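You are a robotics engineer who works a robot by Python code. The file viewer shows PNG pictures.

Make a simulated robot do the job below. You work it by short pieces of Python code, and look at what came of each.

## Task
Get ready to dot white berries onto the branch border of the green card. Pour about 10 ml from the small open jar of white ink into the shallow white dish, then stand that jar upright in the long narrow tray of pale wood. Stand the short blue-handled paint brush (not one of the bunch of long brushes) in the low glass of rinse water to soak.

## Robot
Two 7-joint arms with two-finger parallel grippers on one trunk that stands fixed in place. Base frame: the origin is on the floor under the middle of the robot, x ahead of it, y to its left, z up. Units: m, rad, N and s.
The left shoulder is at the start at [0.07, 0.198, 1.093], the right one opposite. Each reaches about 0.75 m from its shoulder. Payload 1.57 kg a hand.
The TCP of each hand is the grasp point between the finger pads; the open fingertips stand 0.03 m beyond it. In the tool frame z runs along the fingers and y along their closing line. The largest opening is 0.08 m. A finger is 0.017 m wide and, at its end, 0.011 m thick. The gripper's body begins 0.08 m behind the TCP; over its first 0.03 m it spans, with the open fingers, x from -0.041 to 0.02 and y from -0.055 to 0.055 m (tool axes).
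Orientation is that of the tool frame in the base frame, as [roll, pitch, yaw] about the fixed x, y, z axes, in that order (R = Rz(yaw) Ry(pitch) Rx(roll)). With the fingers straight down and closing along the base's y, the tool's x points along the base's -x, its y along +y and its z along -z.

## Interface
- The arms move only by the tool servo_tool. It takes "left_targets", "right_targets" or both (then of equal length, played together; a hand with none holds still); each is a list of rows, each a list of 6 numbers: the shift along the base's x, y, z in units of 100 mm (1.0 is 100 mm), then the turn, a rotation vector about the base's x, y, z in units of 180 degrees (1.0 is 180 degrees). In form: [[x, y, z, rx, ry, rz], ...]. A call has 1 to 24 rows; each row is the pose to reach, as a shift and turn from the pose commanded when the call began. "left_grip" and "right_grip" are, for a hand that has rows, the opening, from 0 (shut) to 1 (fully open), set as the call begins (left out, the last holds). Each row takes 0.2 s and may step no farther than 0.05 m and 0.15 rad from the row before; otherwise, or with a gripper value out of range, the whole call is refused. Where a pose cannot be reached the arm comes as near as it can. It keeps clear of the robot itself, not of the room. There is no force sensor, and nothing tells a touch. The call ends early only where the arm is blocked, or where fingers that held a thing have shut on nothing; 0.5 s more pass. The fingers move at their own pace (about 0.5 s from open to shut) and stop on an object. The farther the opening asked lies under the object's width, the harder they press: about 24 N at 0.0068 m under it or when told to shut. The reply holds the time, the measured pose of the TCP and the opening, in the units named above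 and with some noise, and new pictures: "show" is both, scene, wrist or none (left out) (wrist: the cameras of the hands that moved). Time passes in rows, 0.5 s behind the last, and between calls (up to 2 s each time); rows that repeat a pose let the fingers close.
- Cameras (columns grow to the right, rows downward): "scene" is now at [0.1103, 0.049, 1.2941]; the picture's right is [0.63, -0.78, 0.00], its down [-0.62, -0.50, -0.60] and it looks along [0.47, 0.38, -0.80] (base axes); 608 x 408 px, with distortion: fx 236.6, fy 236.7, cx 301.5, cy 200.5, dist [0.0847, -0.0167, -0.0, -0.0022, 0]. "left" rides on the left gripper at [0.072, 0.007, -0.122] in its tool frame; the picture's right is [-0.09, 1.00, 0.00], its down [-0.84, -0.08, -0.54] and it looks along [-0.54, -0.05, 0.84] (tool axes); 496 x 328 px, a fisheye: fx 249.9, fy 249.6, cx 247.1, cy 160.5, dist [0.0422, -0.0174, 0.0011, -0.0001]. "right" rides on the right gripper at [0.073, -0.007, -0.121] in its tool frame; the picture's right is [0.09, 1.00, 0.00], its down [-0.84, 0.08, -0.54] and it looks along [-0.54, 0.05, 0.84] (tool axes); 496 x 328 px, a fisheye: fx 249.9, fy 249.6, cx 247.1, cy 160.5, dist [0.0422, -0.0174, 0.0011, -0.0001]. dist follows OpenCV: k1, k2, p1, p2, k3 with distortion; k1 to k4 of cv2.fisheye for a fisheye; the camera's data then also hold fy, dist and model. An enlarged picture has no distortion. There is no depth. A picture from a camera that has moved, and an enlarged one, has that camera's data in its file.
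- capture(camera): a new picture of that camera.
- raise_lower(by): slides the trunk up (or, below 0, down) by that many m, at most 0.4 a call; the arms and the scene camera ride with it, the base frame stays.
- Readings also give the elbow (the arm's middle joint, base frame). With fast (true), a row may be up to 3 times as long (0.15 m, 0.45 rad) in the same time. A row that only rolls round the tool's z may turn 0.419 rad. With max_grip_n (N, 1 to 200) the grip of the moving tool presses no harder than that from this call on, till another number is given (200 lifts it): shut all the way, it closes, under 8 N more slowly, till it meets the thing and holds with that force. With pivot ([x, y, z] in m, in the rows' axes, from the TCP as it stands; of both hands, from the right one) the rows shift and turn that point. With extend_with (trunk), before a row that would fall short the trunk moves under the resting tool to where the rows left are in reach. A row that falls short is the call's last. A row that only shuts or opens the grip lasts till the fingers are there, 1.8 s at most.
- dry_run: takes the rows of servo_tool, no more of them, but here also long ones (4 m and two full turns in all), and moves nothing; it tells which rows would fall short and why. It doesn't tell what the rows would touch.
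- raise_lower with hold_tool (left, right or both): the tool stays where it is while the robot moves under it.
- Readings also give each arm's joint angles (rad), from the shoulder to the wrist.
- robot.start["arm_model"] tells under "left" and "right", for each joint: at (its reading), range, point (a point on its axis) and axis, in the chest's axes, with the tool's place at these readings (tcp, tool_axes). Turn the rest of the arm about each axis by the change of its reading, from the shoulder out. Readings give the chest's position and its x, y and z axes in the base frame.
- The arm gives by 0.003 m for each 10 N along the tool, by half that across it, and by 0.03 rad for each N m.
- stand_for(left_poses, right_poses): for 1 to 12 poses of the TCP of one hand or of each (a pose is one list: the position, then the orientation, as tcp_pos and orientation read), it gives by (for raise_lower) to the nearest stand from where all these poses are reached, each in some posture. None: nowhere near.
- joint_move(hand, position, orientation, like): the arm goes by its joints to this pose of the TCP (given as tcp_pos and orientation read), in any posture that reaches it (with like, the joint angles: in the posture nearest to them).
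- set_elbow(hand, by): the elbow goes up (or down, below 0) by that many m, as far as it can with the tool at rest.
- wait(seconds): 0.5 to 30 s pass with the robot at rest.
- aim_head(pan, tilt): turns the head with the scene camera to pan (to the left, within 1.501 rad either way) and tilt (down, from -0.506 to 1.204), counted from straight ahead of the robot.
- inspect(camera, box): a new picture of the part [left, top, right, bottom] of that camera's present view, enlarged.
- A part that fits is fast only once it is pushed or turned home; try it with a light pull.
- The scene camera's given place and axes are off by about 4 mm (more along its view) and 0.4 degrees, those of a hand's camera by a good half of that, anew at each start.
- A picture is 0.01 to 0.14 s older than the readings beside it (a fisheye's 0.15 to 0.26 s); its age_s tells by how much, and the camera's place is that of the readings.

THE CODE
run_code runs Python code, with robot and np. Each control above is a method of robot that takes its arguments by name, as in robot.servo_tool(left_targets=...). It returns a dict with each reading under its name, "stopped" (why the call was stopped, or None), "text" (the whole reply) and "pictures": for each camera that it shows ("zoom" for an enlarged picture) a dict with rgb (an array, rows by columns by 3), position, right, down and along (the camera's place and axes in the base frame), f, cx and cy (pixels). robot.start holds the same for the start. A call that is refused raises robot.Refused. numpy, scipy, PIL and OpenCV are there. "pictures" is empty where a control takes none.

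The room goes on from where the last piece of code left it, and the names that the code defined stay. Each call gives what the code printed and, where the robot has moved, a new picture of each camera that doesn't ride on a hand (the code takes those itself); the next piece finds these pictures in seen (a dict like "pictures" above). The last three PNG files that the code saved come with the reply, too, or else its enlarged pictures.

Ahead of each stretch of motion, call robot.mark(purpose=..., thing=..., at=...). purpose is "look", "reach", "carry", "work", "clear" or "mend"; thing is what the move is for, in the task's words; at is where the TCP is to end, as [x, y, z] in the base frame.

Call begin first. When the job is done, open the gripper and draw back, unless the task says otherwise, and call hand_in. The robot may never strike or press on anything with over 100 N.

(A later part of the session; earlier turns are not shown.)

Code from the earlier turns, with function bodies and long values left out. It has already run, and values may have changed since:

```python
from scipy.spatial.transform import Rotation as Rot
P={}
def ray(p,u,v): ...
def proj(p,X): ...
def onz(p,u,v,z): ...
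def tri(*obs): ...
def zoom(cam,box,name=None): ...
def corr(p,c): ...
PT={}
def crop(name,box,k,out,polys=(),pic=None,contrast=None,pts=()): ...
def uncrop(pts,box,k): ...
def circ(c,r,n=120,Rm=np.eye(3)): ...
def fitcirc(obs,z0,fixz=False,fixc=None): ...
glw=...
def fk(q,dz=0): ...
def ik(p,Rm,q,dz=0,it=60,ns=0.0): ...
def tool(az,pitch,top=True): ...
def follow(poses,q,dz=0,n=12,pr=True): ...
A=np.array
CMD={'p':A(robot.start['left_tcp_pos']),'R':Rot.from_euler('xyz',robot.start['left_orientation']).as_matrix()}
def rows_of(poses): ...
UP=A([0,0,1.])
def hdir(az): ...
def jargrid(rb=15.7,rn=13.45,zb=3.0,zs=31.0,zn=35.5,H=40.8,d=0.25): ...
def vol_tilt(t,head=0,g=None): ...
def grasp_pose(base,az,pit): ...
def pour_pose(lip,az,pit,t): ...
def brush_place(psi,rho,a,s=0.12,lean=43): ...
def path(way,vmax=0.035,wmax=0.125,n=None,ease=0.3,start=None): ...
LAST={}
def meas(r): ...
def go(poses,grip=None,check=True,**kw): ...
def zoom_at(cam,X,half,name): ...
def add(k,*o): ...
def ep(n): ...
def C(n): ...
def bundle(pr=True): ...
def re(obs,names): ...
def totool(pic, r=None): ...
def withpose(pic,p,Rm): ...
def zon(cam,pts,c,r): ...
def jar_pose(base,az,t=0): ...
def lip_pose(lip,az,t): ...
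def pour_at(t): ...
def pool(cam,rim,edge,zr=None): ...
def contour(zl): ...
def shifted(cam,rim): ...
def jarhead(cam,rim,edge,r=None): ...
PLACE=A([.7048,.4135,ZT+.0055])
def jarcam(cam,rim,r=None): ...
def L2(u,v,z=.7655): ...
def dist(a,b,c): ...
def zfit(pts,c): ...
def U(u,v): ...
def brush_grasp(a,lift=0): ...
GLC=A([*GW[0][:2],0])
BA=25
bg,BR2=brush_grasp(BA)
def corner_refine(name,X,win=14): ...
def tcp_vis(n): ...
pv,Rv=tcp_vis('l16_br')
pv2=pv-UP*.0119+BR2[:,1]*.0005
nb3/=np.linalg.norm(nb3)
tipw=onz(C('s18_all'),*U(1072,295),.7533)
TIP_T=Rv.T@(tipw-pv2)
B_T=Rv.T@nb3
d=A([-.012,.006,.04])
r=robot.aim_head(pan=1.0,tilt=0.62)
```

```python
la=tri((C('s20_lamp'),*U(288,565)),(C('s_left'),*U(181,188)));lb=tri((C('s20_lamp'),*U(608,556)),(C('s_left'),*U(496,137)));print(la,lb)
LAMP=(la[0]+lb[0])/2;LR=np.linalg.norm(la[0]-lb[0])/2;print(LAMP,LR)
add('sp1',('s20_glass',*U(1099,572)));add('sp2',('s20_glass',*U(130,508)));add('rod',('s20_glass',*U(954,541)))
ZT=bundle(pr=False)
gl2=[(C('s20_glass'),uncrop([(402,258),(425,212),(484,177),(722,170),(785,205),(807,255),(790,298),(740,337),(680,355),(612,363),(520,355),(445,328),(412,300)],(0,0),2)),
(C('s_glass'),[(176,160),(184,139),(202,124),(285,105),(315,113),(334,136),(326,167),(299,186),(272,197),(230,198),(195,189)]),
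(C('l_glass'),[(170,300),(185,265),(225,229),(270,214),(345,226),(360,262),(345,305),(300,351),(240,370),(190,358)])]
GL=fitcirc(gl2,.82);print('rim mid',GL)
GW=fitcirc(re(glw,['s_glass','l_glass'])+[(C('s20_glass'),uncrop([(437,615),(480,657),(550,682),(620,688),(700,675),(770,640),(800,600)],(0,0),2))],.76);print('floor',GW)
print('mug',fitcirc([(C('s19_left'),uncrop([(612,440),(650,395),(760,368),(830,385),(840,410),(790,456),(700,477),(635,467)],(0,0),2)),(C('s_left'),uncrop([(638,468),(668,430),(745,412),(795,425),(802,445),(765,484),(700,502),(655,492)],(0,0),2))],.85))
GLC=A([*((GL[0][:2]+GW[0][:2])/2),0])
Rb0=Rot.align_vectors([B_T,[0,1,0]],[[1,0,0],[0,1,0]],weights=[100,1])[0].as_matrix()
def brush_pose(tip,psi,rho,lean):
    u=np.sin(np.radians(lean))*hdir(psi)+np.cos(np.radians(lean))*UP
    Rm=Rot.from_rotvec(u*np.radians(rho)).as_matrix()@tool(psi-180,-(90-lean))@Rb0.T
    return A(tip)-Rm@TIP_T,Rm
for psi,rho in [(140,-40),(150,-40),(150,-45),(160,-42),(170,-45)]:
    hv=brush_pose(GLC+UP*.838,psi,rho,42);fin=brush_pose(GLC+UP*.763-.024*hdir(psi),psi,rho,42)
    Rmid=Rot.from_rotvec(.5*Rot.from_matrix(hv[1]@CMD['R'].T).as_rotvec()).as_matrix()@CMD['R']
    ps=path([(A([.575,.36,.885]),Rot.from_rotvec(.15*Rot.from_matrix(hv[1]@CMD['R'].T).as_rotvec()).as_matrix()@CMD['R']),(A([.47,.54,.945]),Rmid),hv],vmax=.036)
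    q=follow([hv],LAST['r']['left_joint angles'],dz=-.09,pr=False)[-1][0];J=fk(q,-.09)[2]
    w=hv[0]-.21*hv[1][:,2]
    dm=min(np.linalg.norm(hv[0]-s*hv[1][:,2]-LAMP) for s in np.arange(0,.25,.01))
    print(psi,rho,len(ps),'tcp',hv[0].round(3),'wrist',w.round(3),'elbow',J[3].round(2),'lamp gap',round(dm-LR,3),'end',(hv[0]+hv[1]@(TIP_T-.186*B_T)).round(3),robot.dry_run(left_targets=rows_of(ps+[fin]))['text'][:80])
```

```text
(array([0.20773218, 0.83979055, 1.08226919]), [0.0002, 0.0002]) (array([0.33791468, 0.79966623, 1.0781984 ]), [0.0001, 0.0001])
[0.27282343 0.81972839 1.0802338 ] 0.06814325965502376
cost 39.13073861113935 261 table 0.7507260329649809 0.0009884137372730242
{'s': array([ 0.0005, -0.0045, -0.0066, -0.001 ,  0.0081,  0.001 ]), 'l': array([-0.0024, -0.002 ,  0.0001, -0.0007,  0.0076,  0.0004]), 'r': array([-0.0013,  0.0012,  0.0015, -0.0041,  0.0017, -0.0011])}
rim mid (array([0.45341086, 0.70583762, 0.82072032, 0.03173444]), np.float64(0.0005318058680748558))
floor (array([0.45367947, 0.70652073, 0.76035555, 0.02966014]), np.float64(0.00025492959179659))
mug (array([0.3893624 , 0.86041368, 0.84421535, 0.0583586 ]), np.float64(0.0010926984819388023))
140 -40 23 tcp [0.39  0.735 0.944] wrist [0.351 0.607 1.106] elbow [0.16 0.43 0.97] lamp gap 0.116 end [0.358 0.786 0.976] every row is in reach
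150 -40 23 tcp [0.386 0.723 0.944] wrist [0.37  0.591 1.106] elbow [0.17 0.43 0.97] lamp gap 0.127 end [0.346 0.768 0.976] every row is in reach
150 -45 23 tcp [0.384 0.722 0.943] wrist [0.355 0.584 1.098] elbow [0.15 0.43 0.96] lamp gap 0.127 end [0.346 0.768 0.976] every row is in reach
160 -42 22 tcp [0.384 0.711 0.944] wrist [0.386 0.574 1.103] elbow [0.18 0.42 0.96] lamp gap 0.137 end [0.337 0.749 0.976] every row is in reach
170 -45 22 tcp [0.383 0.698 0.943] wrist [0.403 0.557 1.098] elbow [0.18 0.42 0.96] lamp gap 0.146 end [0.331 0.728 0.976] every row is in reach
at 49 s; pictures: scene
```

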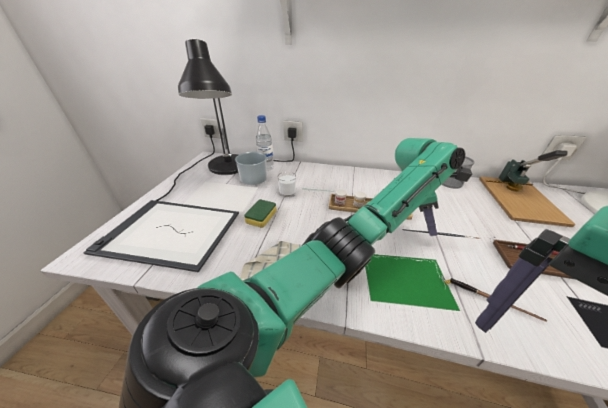

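```python
PSI,RHO=155,-42
hv=brush_pose(GLC+UP*.836,PSI,RHO,42);fin=brush_pose(GLC+UP*.763-.024*hdir(PSI),PSI,RHO,42)
rv=Rot.from_matrix(hv[1]@CMD['R'].T).as_rotvec()
def Rs(s): return Rot.from_rotvec(s*rv).as_matrix()@CMD['R']
ps=path([(A([.575,.36,.885]),Rs(.15)),(A([.47,.54,.95]),Rs(.55)),(hv[0]+[.018,-.042,.012],Rs(.9)),hv],vmax=.036)
tips=A([p+Rm@TIP_T for p,Rm in ps]);print(tips.round(3))
for c,zt,rr in [(PT['cap1'],.8,.05),(PT['cap2'],.8,.05),(PT['cap3'],.8,.05),(PLACE,.8,.05),(GLC,.821,.045)]:
    m=np.linalg.norm(tips[:,:2]-c[:2],axis=1)<rr
    assert (tips[m,2]>zt+.012).all()
robot.mark(purpose='carry',thing='short blue-handled paint brush',at=fin[0].tolist())
r=go(ps)
P['l21']=robot.capture(camera='left')['pictures']['left']
p,Rm=meas(r);bl_=A([p+Rm@(TIP_T-s*B_T) for s in np.linspace(0,.186,20)])
pl=[(circ(GLC+UP*.8207,.0317),'red'),(bl_,'cyan')]
zoom('left',[130,0,370,215],'l21_gl');zoom_at('scene',GLC+UP*.83,36,'s21_gl')
crop('l21',(0,0,496,328),3,'a',pl);crop('l21_gl',(0,0,496,496),2,'b');crop('s21_gl',(0,0,608,410),2,'c',pl)
```

```text
[[0.735 0.202 0.795]
 [0.73  0.206 0.799]
 [0.723 0.214 0.804]
 [0.712 0.224 0.812]
 [0.699 0.239 0.822]
 [0.683 0.258 0.832]
 [0.664 0.282 0.842]
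 [0.646 0.31  0.85 ]
 [0.628 0.339 0.858]
 [0.611 0.37  0.864]
 [0.594 0.402 0.869]
 [0.577 0.435 0.871]
 [0.56  0.469 0.871]
 [0.543 0.504 0.867]
 [0.526 0.54  0.863]
 [0.509 0.576 0.859]
 [0.493 0.61  0.856]
 [0.481 0.64  0.853]
 [0.47  0.664 0.85 ]
 [0.463 0.683 0.845]
 [0.458 0.696 0.84 ]
 [0.455 0.704 0.837]
 [0.454 0.706 0.836]]
23 rows stopped None t 53.7 tcp [0.3827 0.7174 0.9405] err mm [-1.7  0.7 -1. ] rot [-0.0008  0.0041  0.0032] grip 0.0043 q [1.136, 1.408, -0.817, 1.204, 0.719, -1.58, 1.89] chest [0.0024, 0.0013, 1.004]
at 54 s; pictures: scene, a.png, b.png, c.png
```

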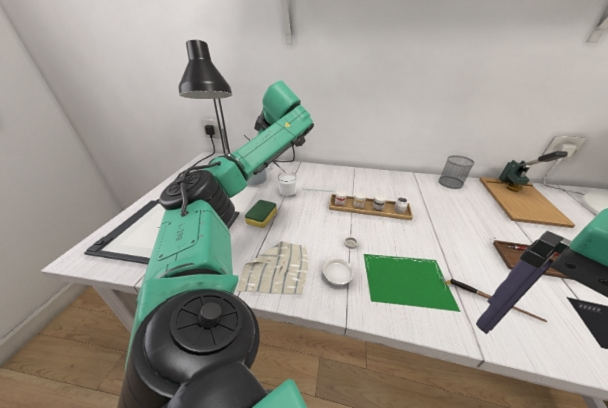

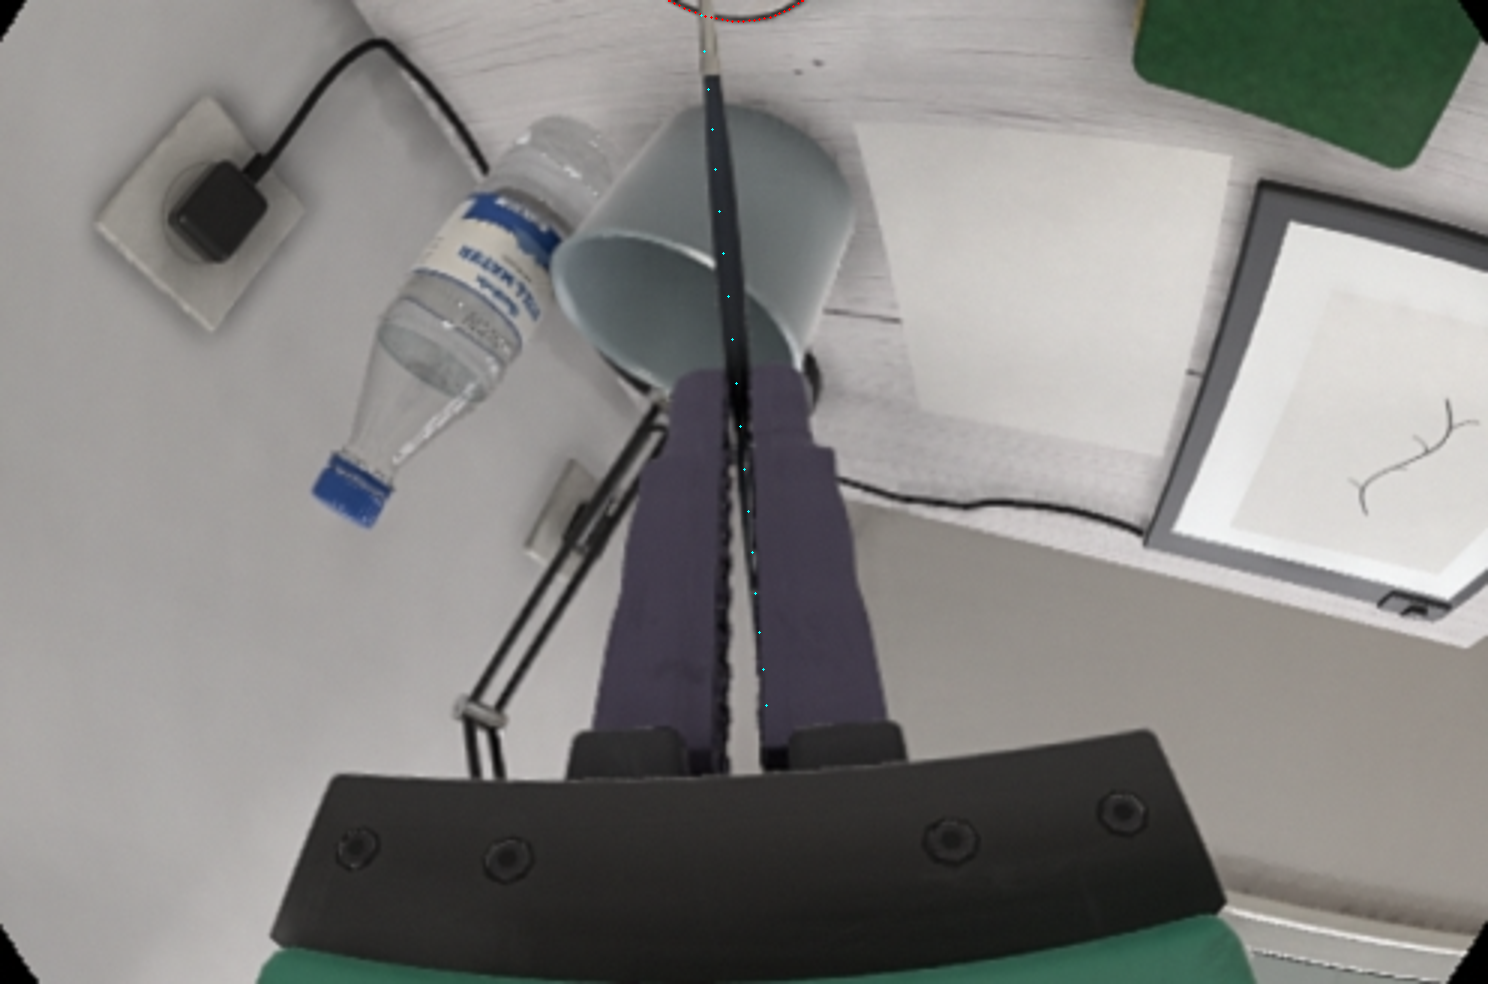

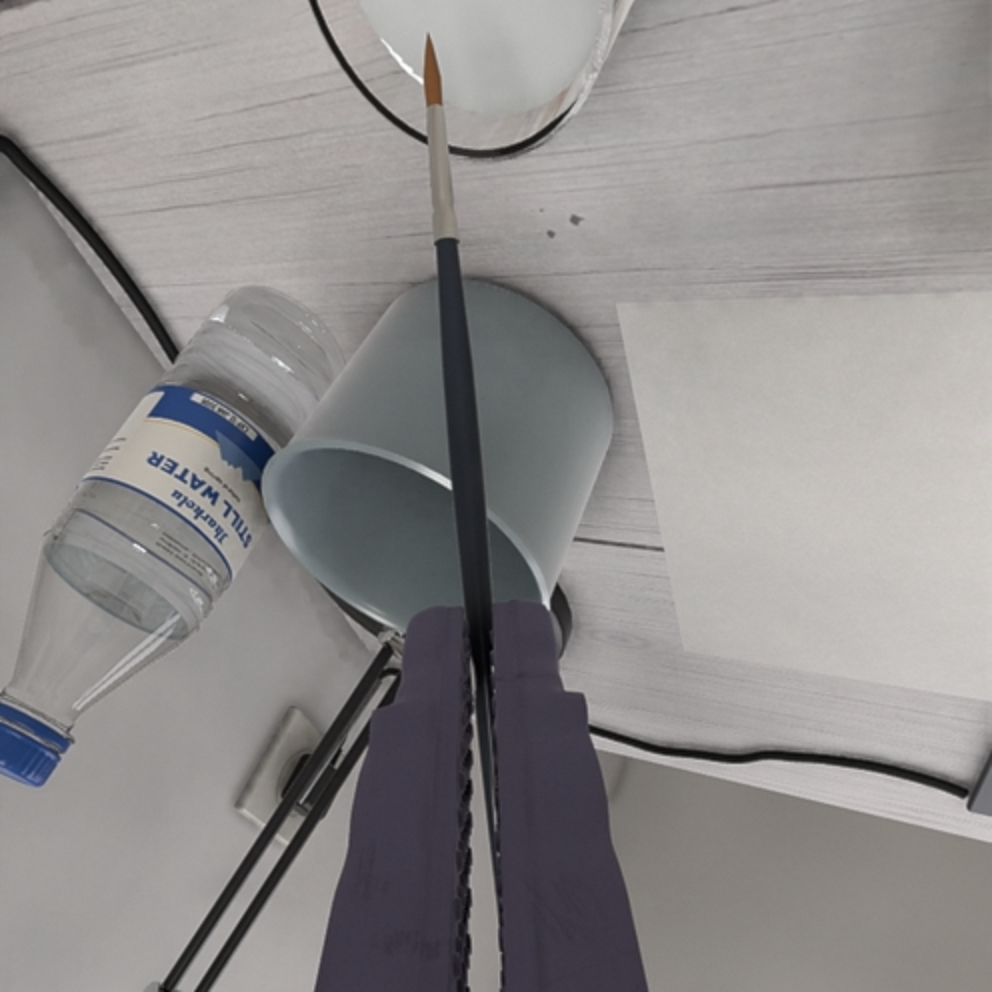

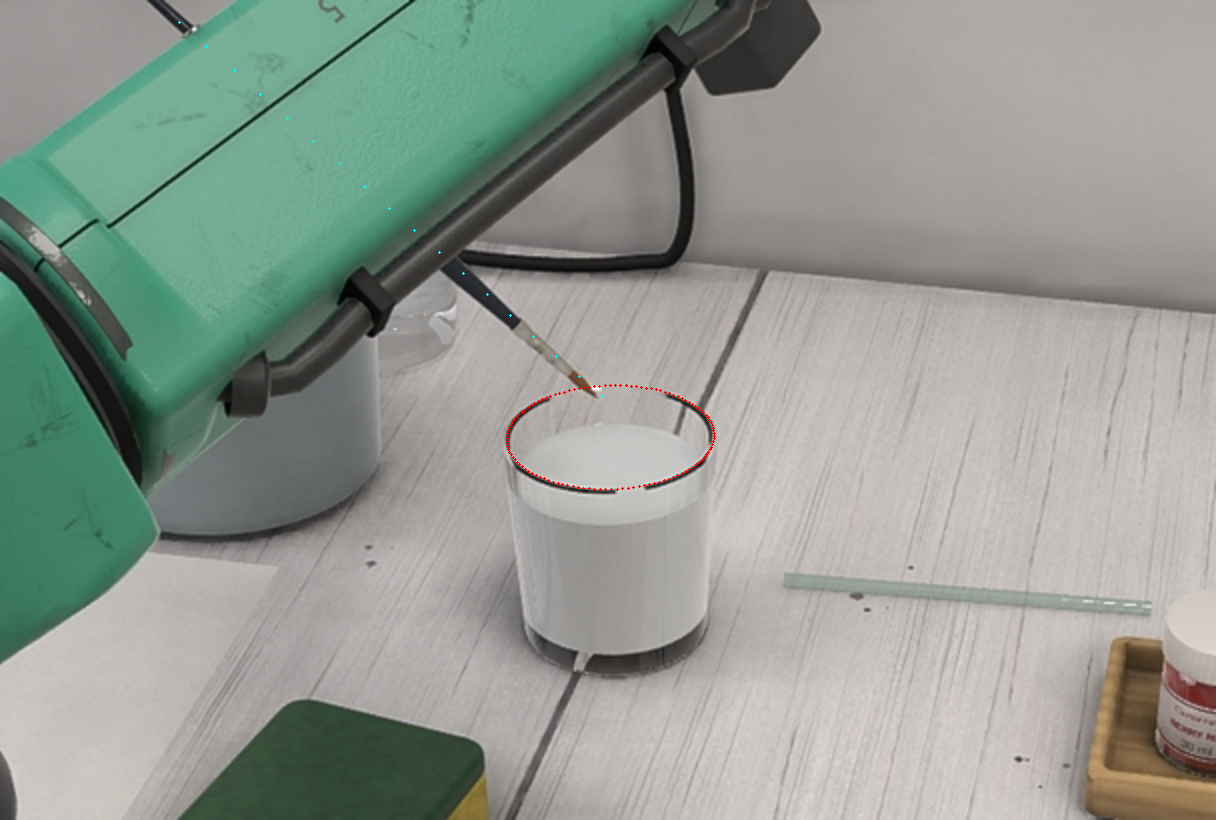

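```python
add('sp2',('l21_gl',*U(576,219)),('s21_gl',*U(371,564)));add('sp1',('s21_gl',*U(856,596)));add('rod',('s21_gl',*U(784,580)))
add('htip',('l21_gl',*U(428,32)),('s21_gl',*U(597,398)));add('hfer',('l21_gl',*U(446,240)),('s21_gl',*U(517,325)))
ZT=bundle(pr=False)
gl3=re(gl2,['s20_glass','s_glass','l_glass'])+[(C('l21_gl'),uncrop([(313,2),(335,50),(375,103),(422,137),(455,150),(490,154),(530,143),(565,115)],(0,0),2))]
GL=fitcirc(gl3,.82);print(GL)
GLC=A([*GL[0][:2],0])
tipc=CMD['p']+CMD['R']@TIP_T;off=PT['htip']-tipc;print('tip',PT['htip'],'offset',off*1000,'fer',(PT['hfer']-(tipc-.0355*CMD['R']@B_T))*1000)
assert np.linalg.norm(off)<.004
def bp(rad,z,lean):
    p,Rm=brush_pose(GLC+UP*z+rad*hdir(PSI),PSI,RHO,lean);return p-off,Rm
fin=bp(-.0245,.7625,40.5)
robot.mark(purpose='carry',thing='short blue-handled paint brush',at=fin[0].tolist())
r=go(path([bp(-.016,.80,41),fin],vmax=.013,ease=.35))
p,Rm=meas(r);bl_=A([p+Rm@(TIP_T-s*B_T) for s in np.linspace(0,.186,20)])
pl=[(circ(GLC+UP*.7604,.028,40),'red'),(bl_,'cyan')]
zoom('left',[130,0,370,215],'l22_gl');zoom_at('scene',GLC+UP*.81,30,'s22_gl')
crop('l22_gl',(0,0,496,496),2,'b');crop('s22_gl',(0,0,608,410),2,'c',pl)
```

```text
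cost 39.992063476939265 289 table 0.7504013669627565 0.0007512975583476803
{'s': array([ 0.0007, -0.0046, -0.0062, -0.0013,  0.0081,  0.0005]), 'l': array([-0.0024, -0.0022,  0.0005, -0.0009,  0.0074, -0.0001]), 'r': array([-0.0013,  0.0012,  0.0019, -0.004 ,  0.0017, -0.0015])}
(array([0.45330299, 0.70581003, 0.82017494, 0.03176554]), np.float64(0.000499539985523532))
tip [0.44990854 0.70654267 0.83495196] offset [-3.63662091  0.36349603 -1.04803747] fer [-3.21862342 -0.03338172 -0.73959086]
10 rows stopped None t 56.6 tcp [0.4119 0.704  0.8716] err mm [-0.6 -0.5  0.8] rot [-0.0043  0.0022 -0.0014] grip 0.0043 q [0.977, 1.36, -0.862, 1.208, 0.719, -1.466, 2.042] chest [0.0023, 0.0014, 1.004]
at 57 s; pictures: scene, s22_gl.png, b.png, c.png
```

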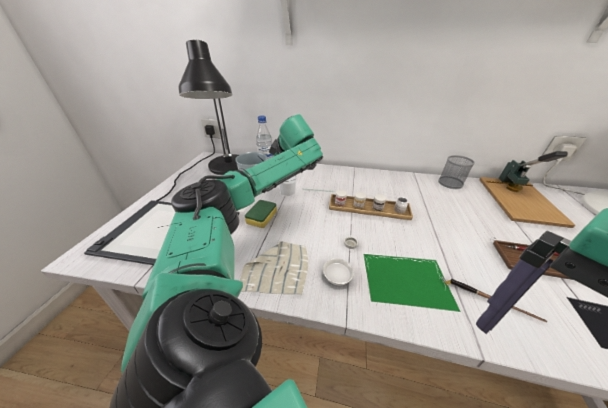

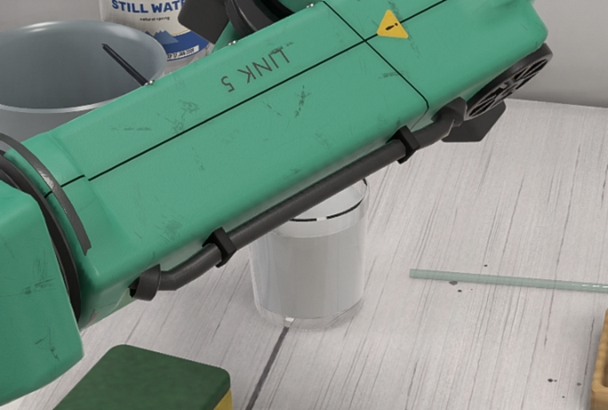

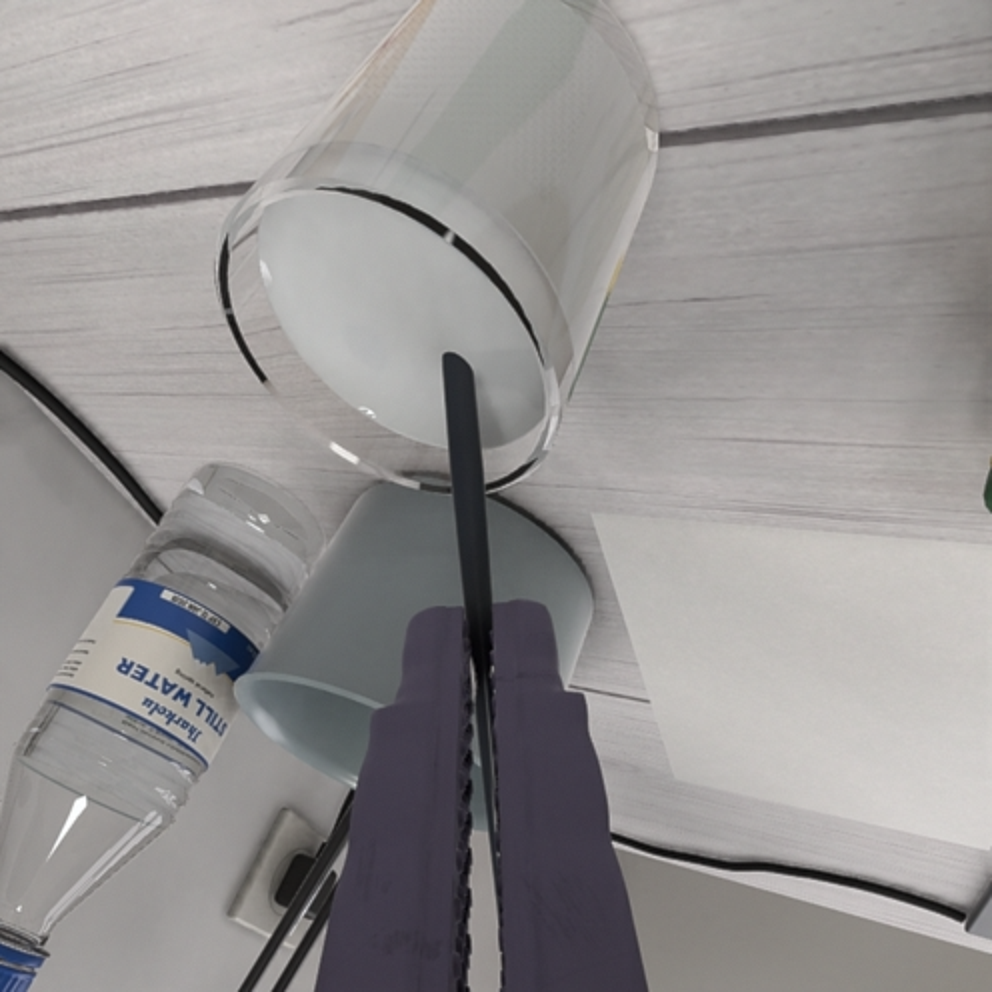

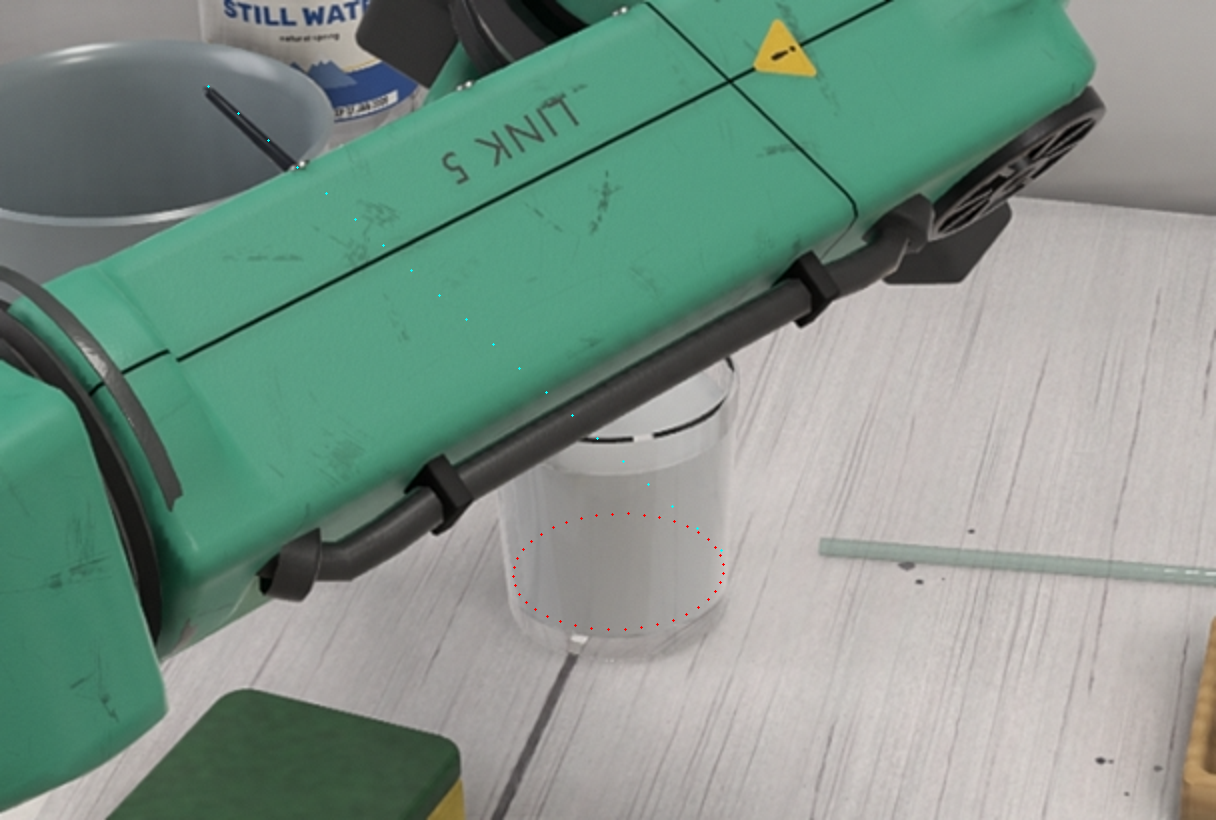

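```python
p,Rm=meas(LAST['r']);cam=withpose(P['l22_gl'],p,Rm)
rp=uncrop([(320,188),(380,199),(449,237),(500,286),(535,340),(553,415),(530,465),(490,488),(440,489),(395,479),(345,453),(264,381),(229,312),(222,265),(228,238)],(0,0),2)
pv,Rv=tcp_vis('l21_gl');TT=Rv.T@(PT['htip']-pv);print(TT,TIP_T)
for z in (.819,.8202,.8215):
    f=fitcirc([(cam,rp)],z,fixz=True);c=f[0]
    tip=p+Rm@TT;g0=p+Rm@(TIP_T-.118*B_T);u=(g0-tip)/np.linalg.norm(g0-tip)
    X=circ(c[:3],c[3],720)-tip;dd=np.linalg.norm(X-np.outer(X@u,u),axis=1);i=dd.argmin()
    print(c.round(4),round(f[1]*1000,2),'tip radial',((tip-c[:3])@hdir(PSI)*1000).round(1),'side',((tip-c[:3])@hdir(PSI+90)*1000).round(1),'below rim',round((z-tip[2])*1000,1),'axis-rim',round(dd[i]*1000,1),'at s',round(X[i]@u*1000,1))
```

```text
[ 0.09986647 -0.00132027  0.07510445] [ 0.10086132 -0.00181454  0.07648906]
[0.4548 0.71   0.819  0.0325] 0.17 tip radial -27.3 side 5.5 below rim 53.4 axis-rim 10.3 at s 79.2
[0.4547 0.7085 0.8202 0.0322] 0.17 tip radial -26.7 side 4.1 below rim 54.6 axis-rim 9.0 at s 79.6
[0.4547 0.7069 0.8215 0.0318] 0.17 tip radial -26.1 side 2.6 below rim 55.9 axis-rim 7.4 at s 80.1
at 57 s; pictures: none, as the robot has not moved
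```

```python
d=-UP*.003+hdir(PSI)*.0008-hdir(PSI+90)*.0015
robot.mark(purpose='carry',thing='short blue-handled paint brush',at=(CMD['p']+d).tolist())
r=go([(CMD['p']+d*s,CMD['R']) for s in (.6,1)])
away=CMD['p']-0.11*CMD['R'][:,2]+A([-.015,-.06,.02])
robot.mark(purpose='clear',thing='short blue-handled paint brush',at=away.tolist())
r=go([(CMD['p'],CMD['R'])],grip=0.022)
zoom('left',[130,0,370,215],'l23_gl');zoom_at('scene',GLC+UP*.81,30,'s23_gl')
crop('l23_gl',(0,0,496,496),2,'b')
```

```text
2 rows stopped None t 57.3 tcp [0.4117 0.7061 0.867 ] err mm [-0.7 -0.1 -0.8] rot [-0.0043  0.0022 -0.0034] grip 0.0043 q [0.974, 1.354, -0.864, 1.192, 0.719, -1.452, 2.039] chest [0.0023, 0.0013, 1.004]
1 rows stopped None t 57.9 tcp [0.4122 0.7061 0.8672] err mm [-0.2 -0.1 -0.6] rot [-0.0029  0.0023  0.0021] grip 0.0222 q [0.984, 1.342, -0.864, 1.178, 0.71, -1.461, 2.037] chest [0.0024, 0.0014, 1.004]
at 58 s; pictures: scene, l23_gl.png, s23_gl.png, b.png
```

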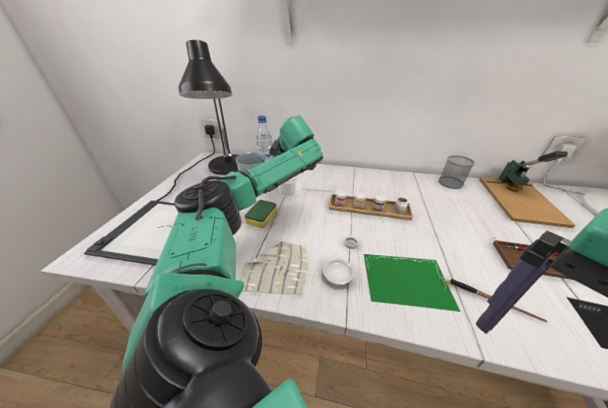

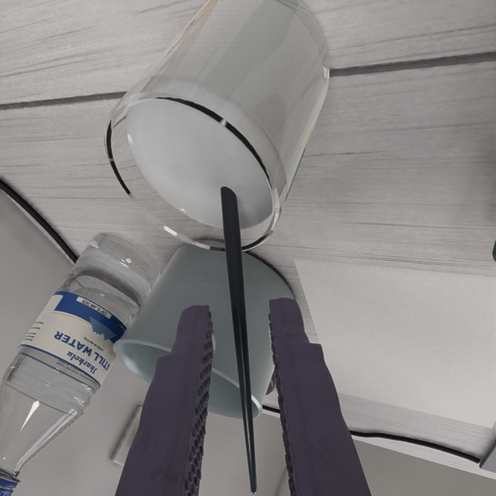

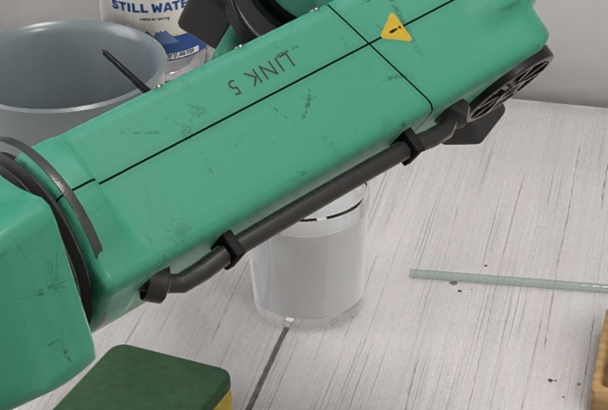

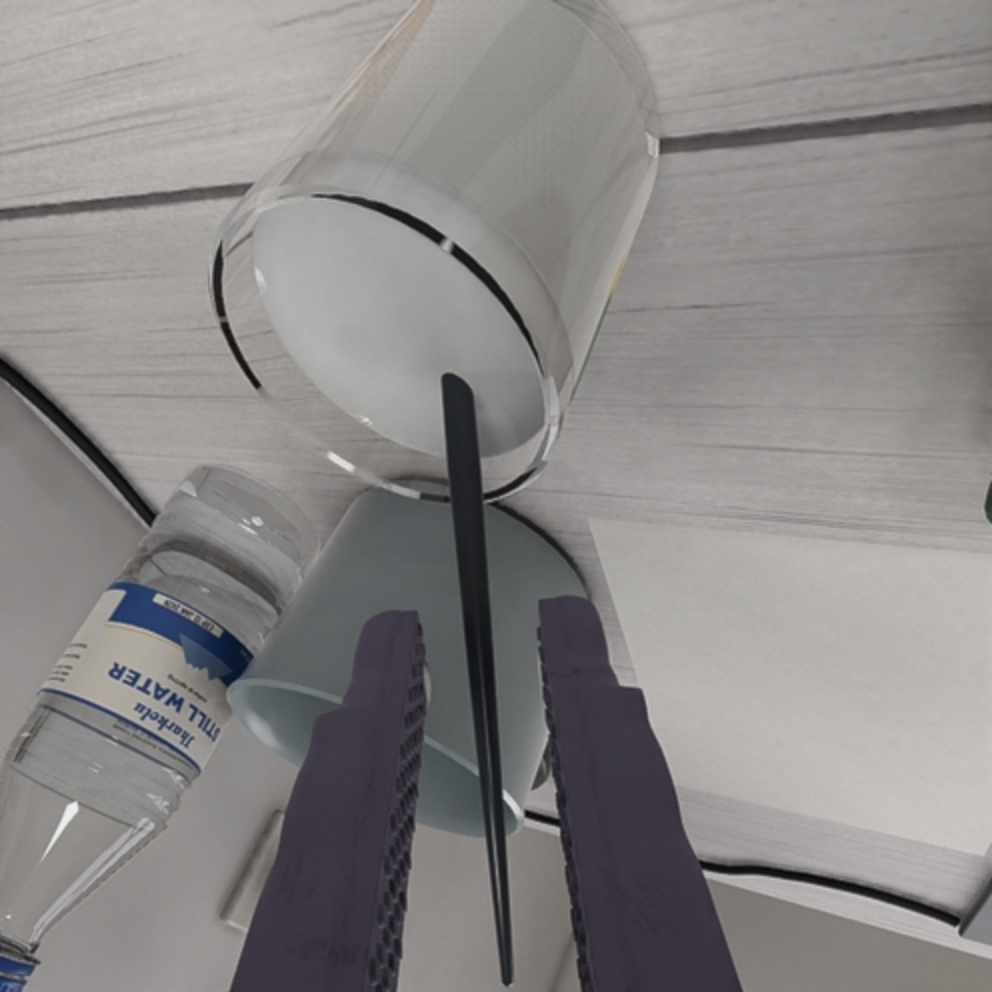

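```python
away=A([.375,.565,1.01])
robot.mark(purpose='clear',thing='short blue-handled paint brush',at=away.tolist())
r=go(path([(CMD['p']-0.05*CMD['R'][:,2],CMD['R']),(away,CMD['R'])],vmax=.032),grip=0.08)
zoom_at('scene',GLC+UP*.82,36,'s24_gl');zoom_at('scene',A([.64,.48,.77]),48,'s24_tray');zoom_at('scene',A([.43,.29,.76]),85,'s24_dish')
crop('s24_gl',(0,0,608,410),2,'a');crop('s24_tray',(0,0,608,410),2,'b',[(A([PT[k] for k in ['cap1','cap2','cap3','trayA']]),'red')]);crop('s24_dish',(0,0,608,410),2,'c')
```

```text
10 rows stopped None t 60.9 tcp [0.3742 0.5654 1.0116] err mm [-0.8  0.4  1.6] rot [ 0.0053 -0.0042  0.0011] grip 0.08 q [2.772, 1.482, -2.396, 1.836, 0.981, -2.014, 2.274] chest [0.0015, 0.0027, 1.0022]
at 61 s; pictures: scene, a.png, b.png, c.png
```

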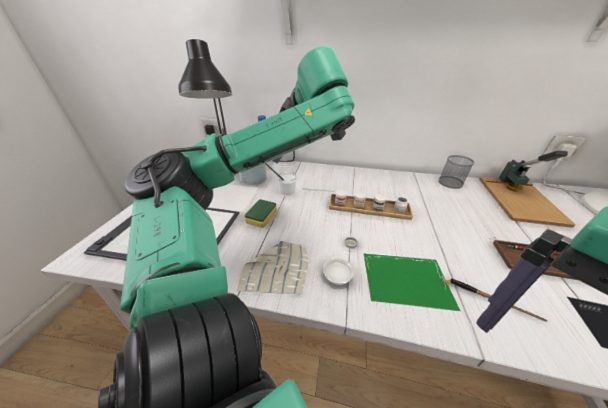

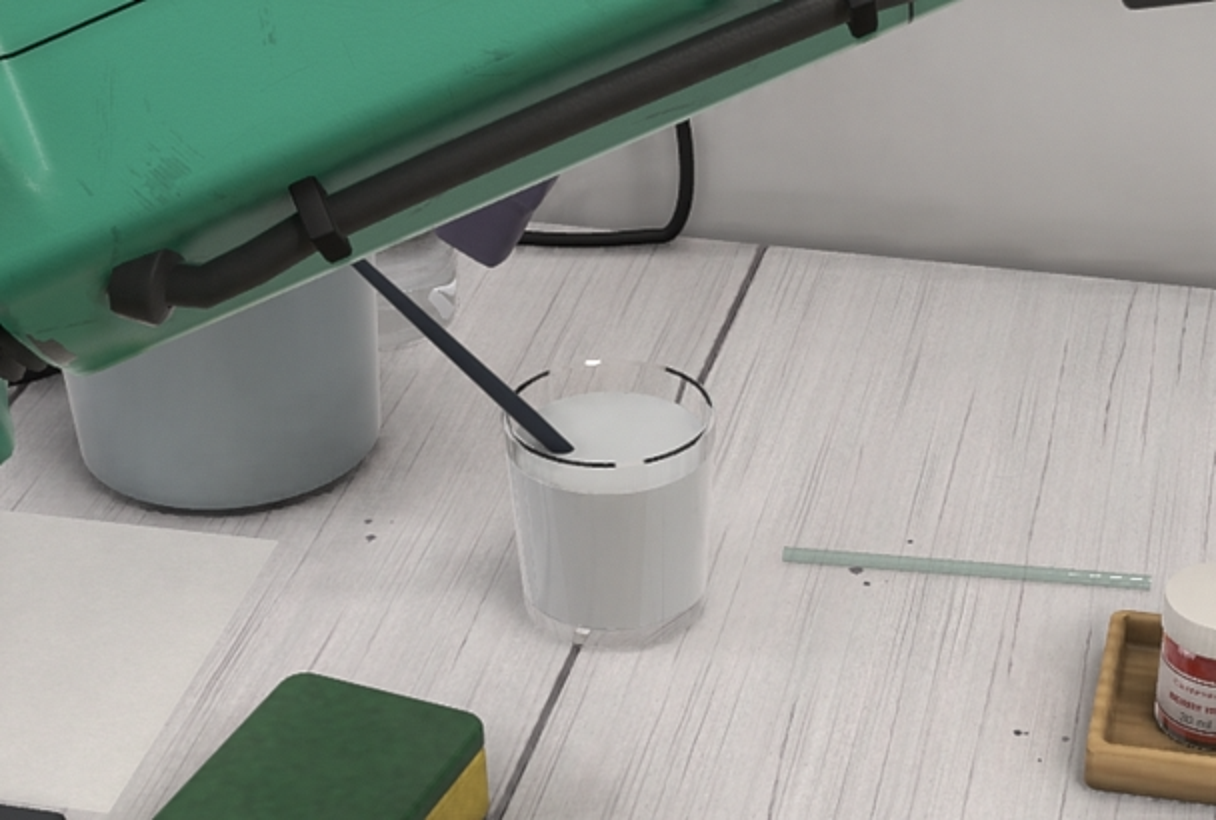

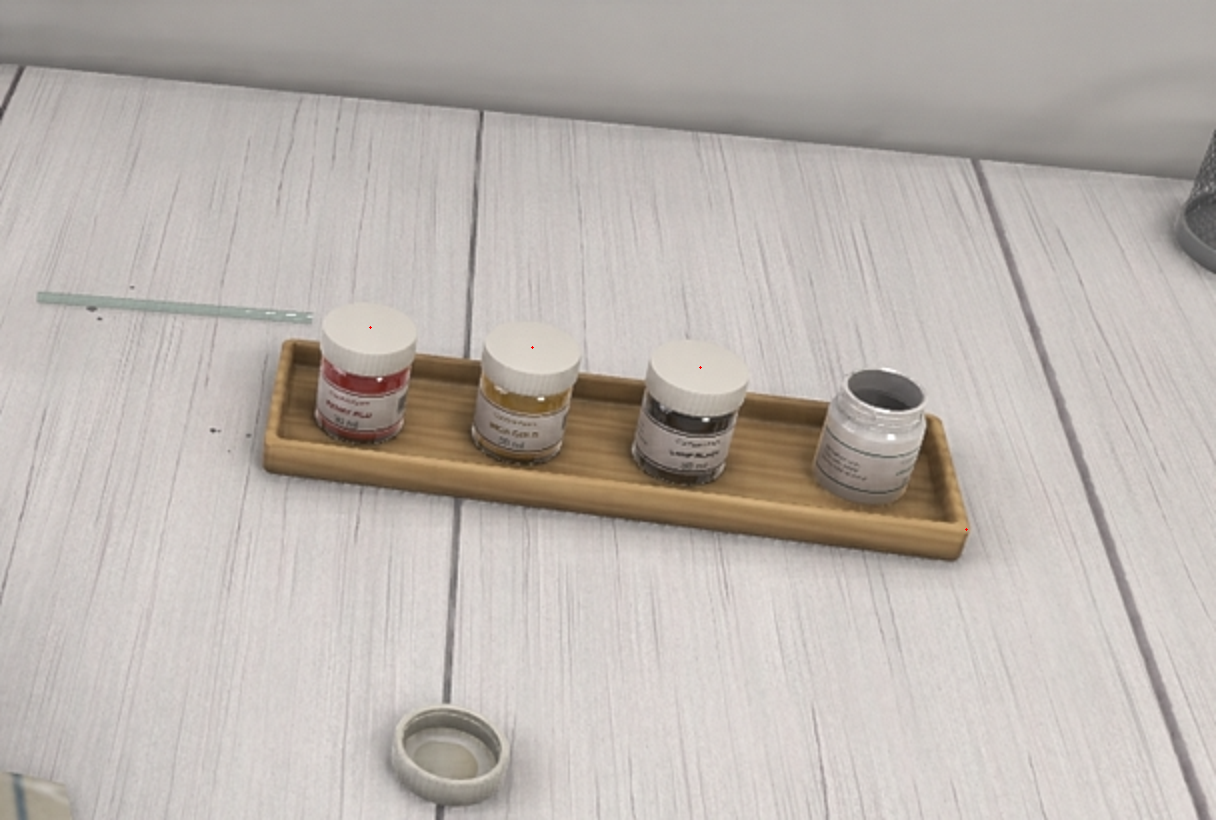

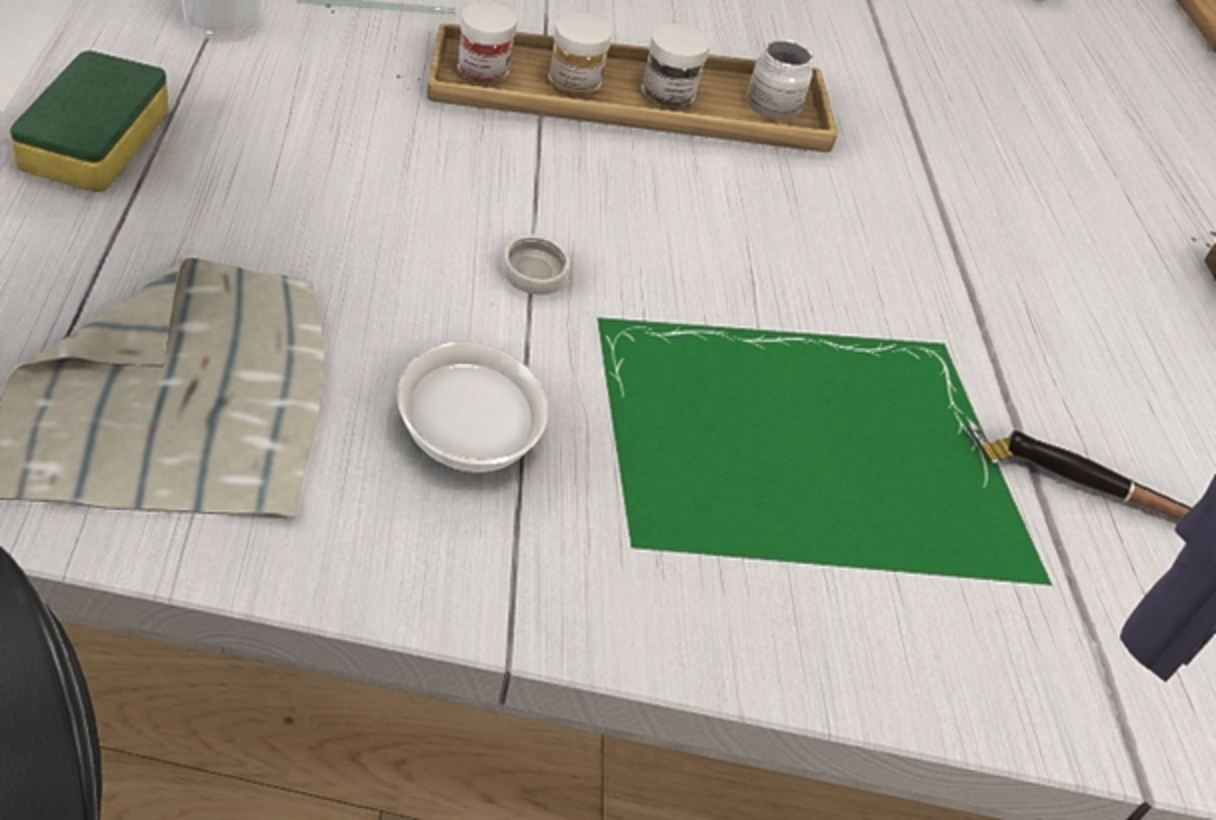

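```python
robot.wait(seconds=2)
zoom_at('scene',GLC+UP*.82,36,'s25_gl')
for n in ['s24_gl','s25_gl']:
    a=P[n]['rgb'].astype(float).mean(2)
    print(n,P[n]['cx'],P[n]['cy'],[round(float(np.where(a[v,170:255]<75)[0].mean()+170),1) for v in (145,165,185)])
zoom_at('left',GLC+UP*.82,70,'l25_gl')
```

```text
s24_gl 386.1 343.7 [194.5, 216.0, 238.0]
s25_gl 386.1 343.7 [194.5, 216.0, 238.0]
at 63 s; pictures: scene, s25_gl.png, l25_gl.png
```

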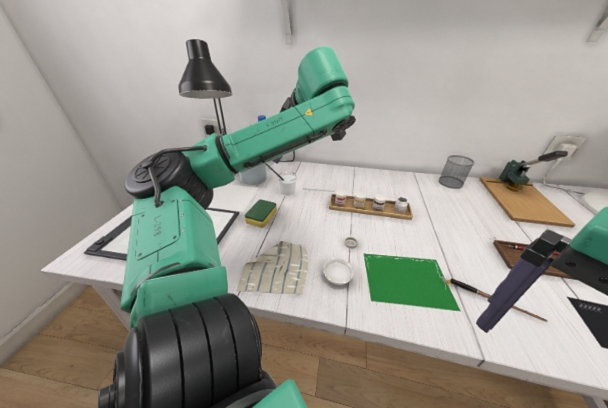

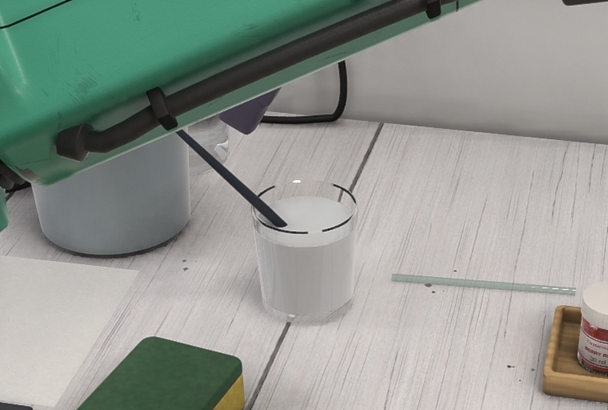

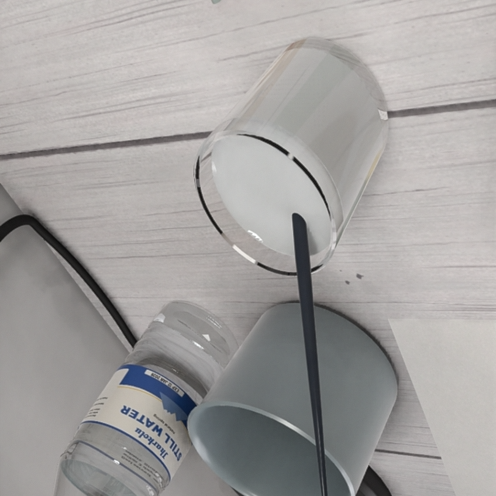

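Request:
hand_in()

```text
Handed in.
```

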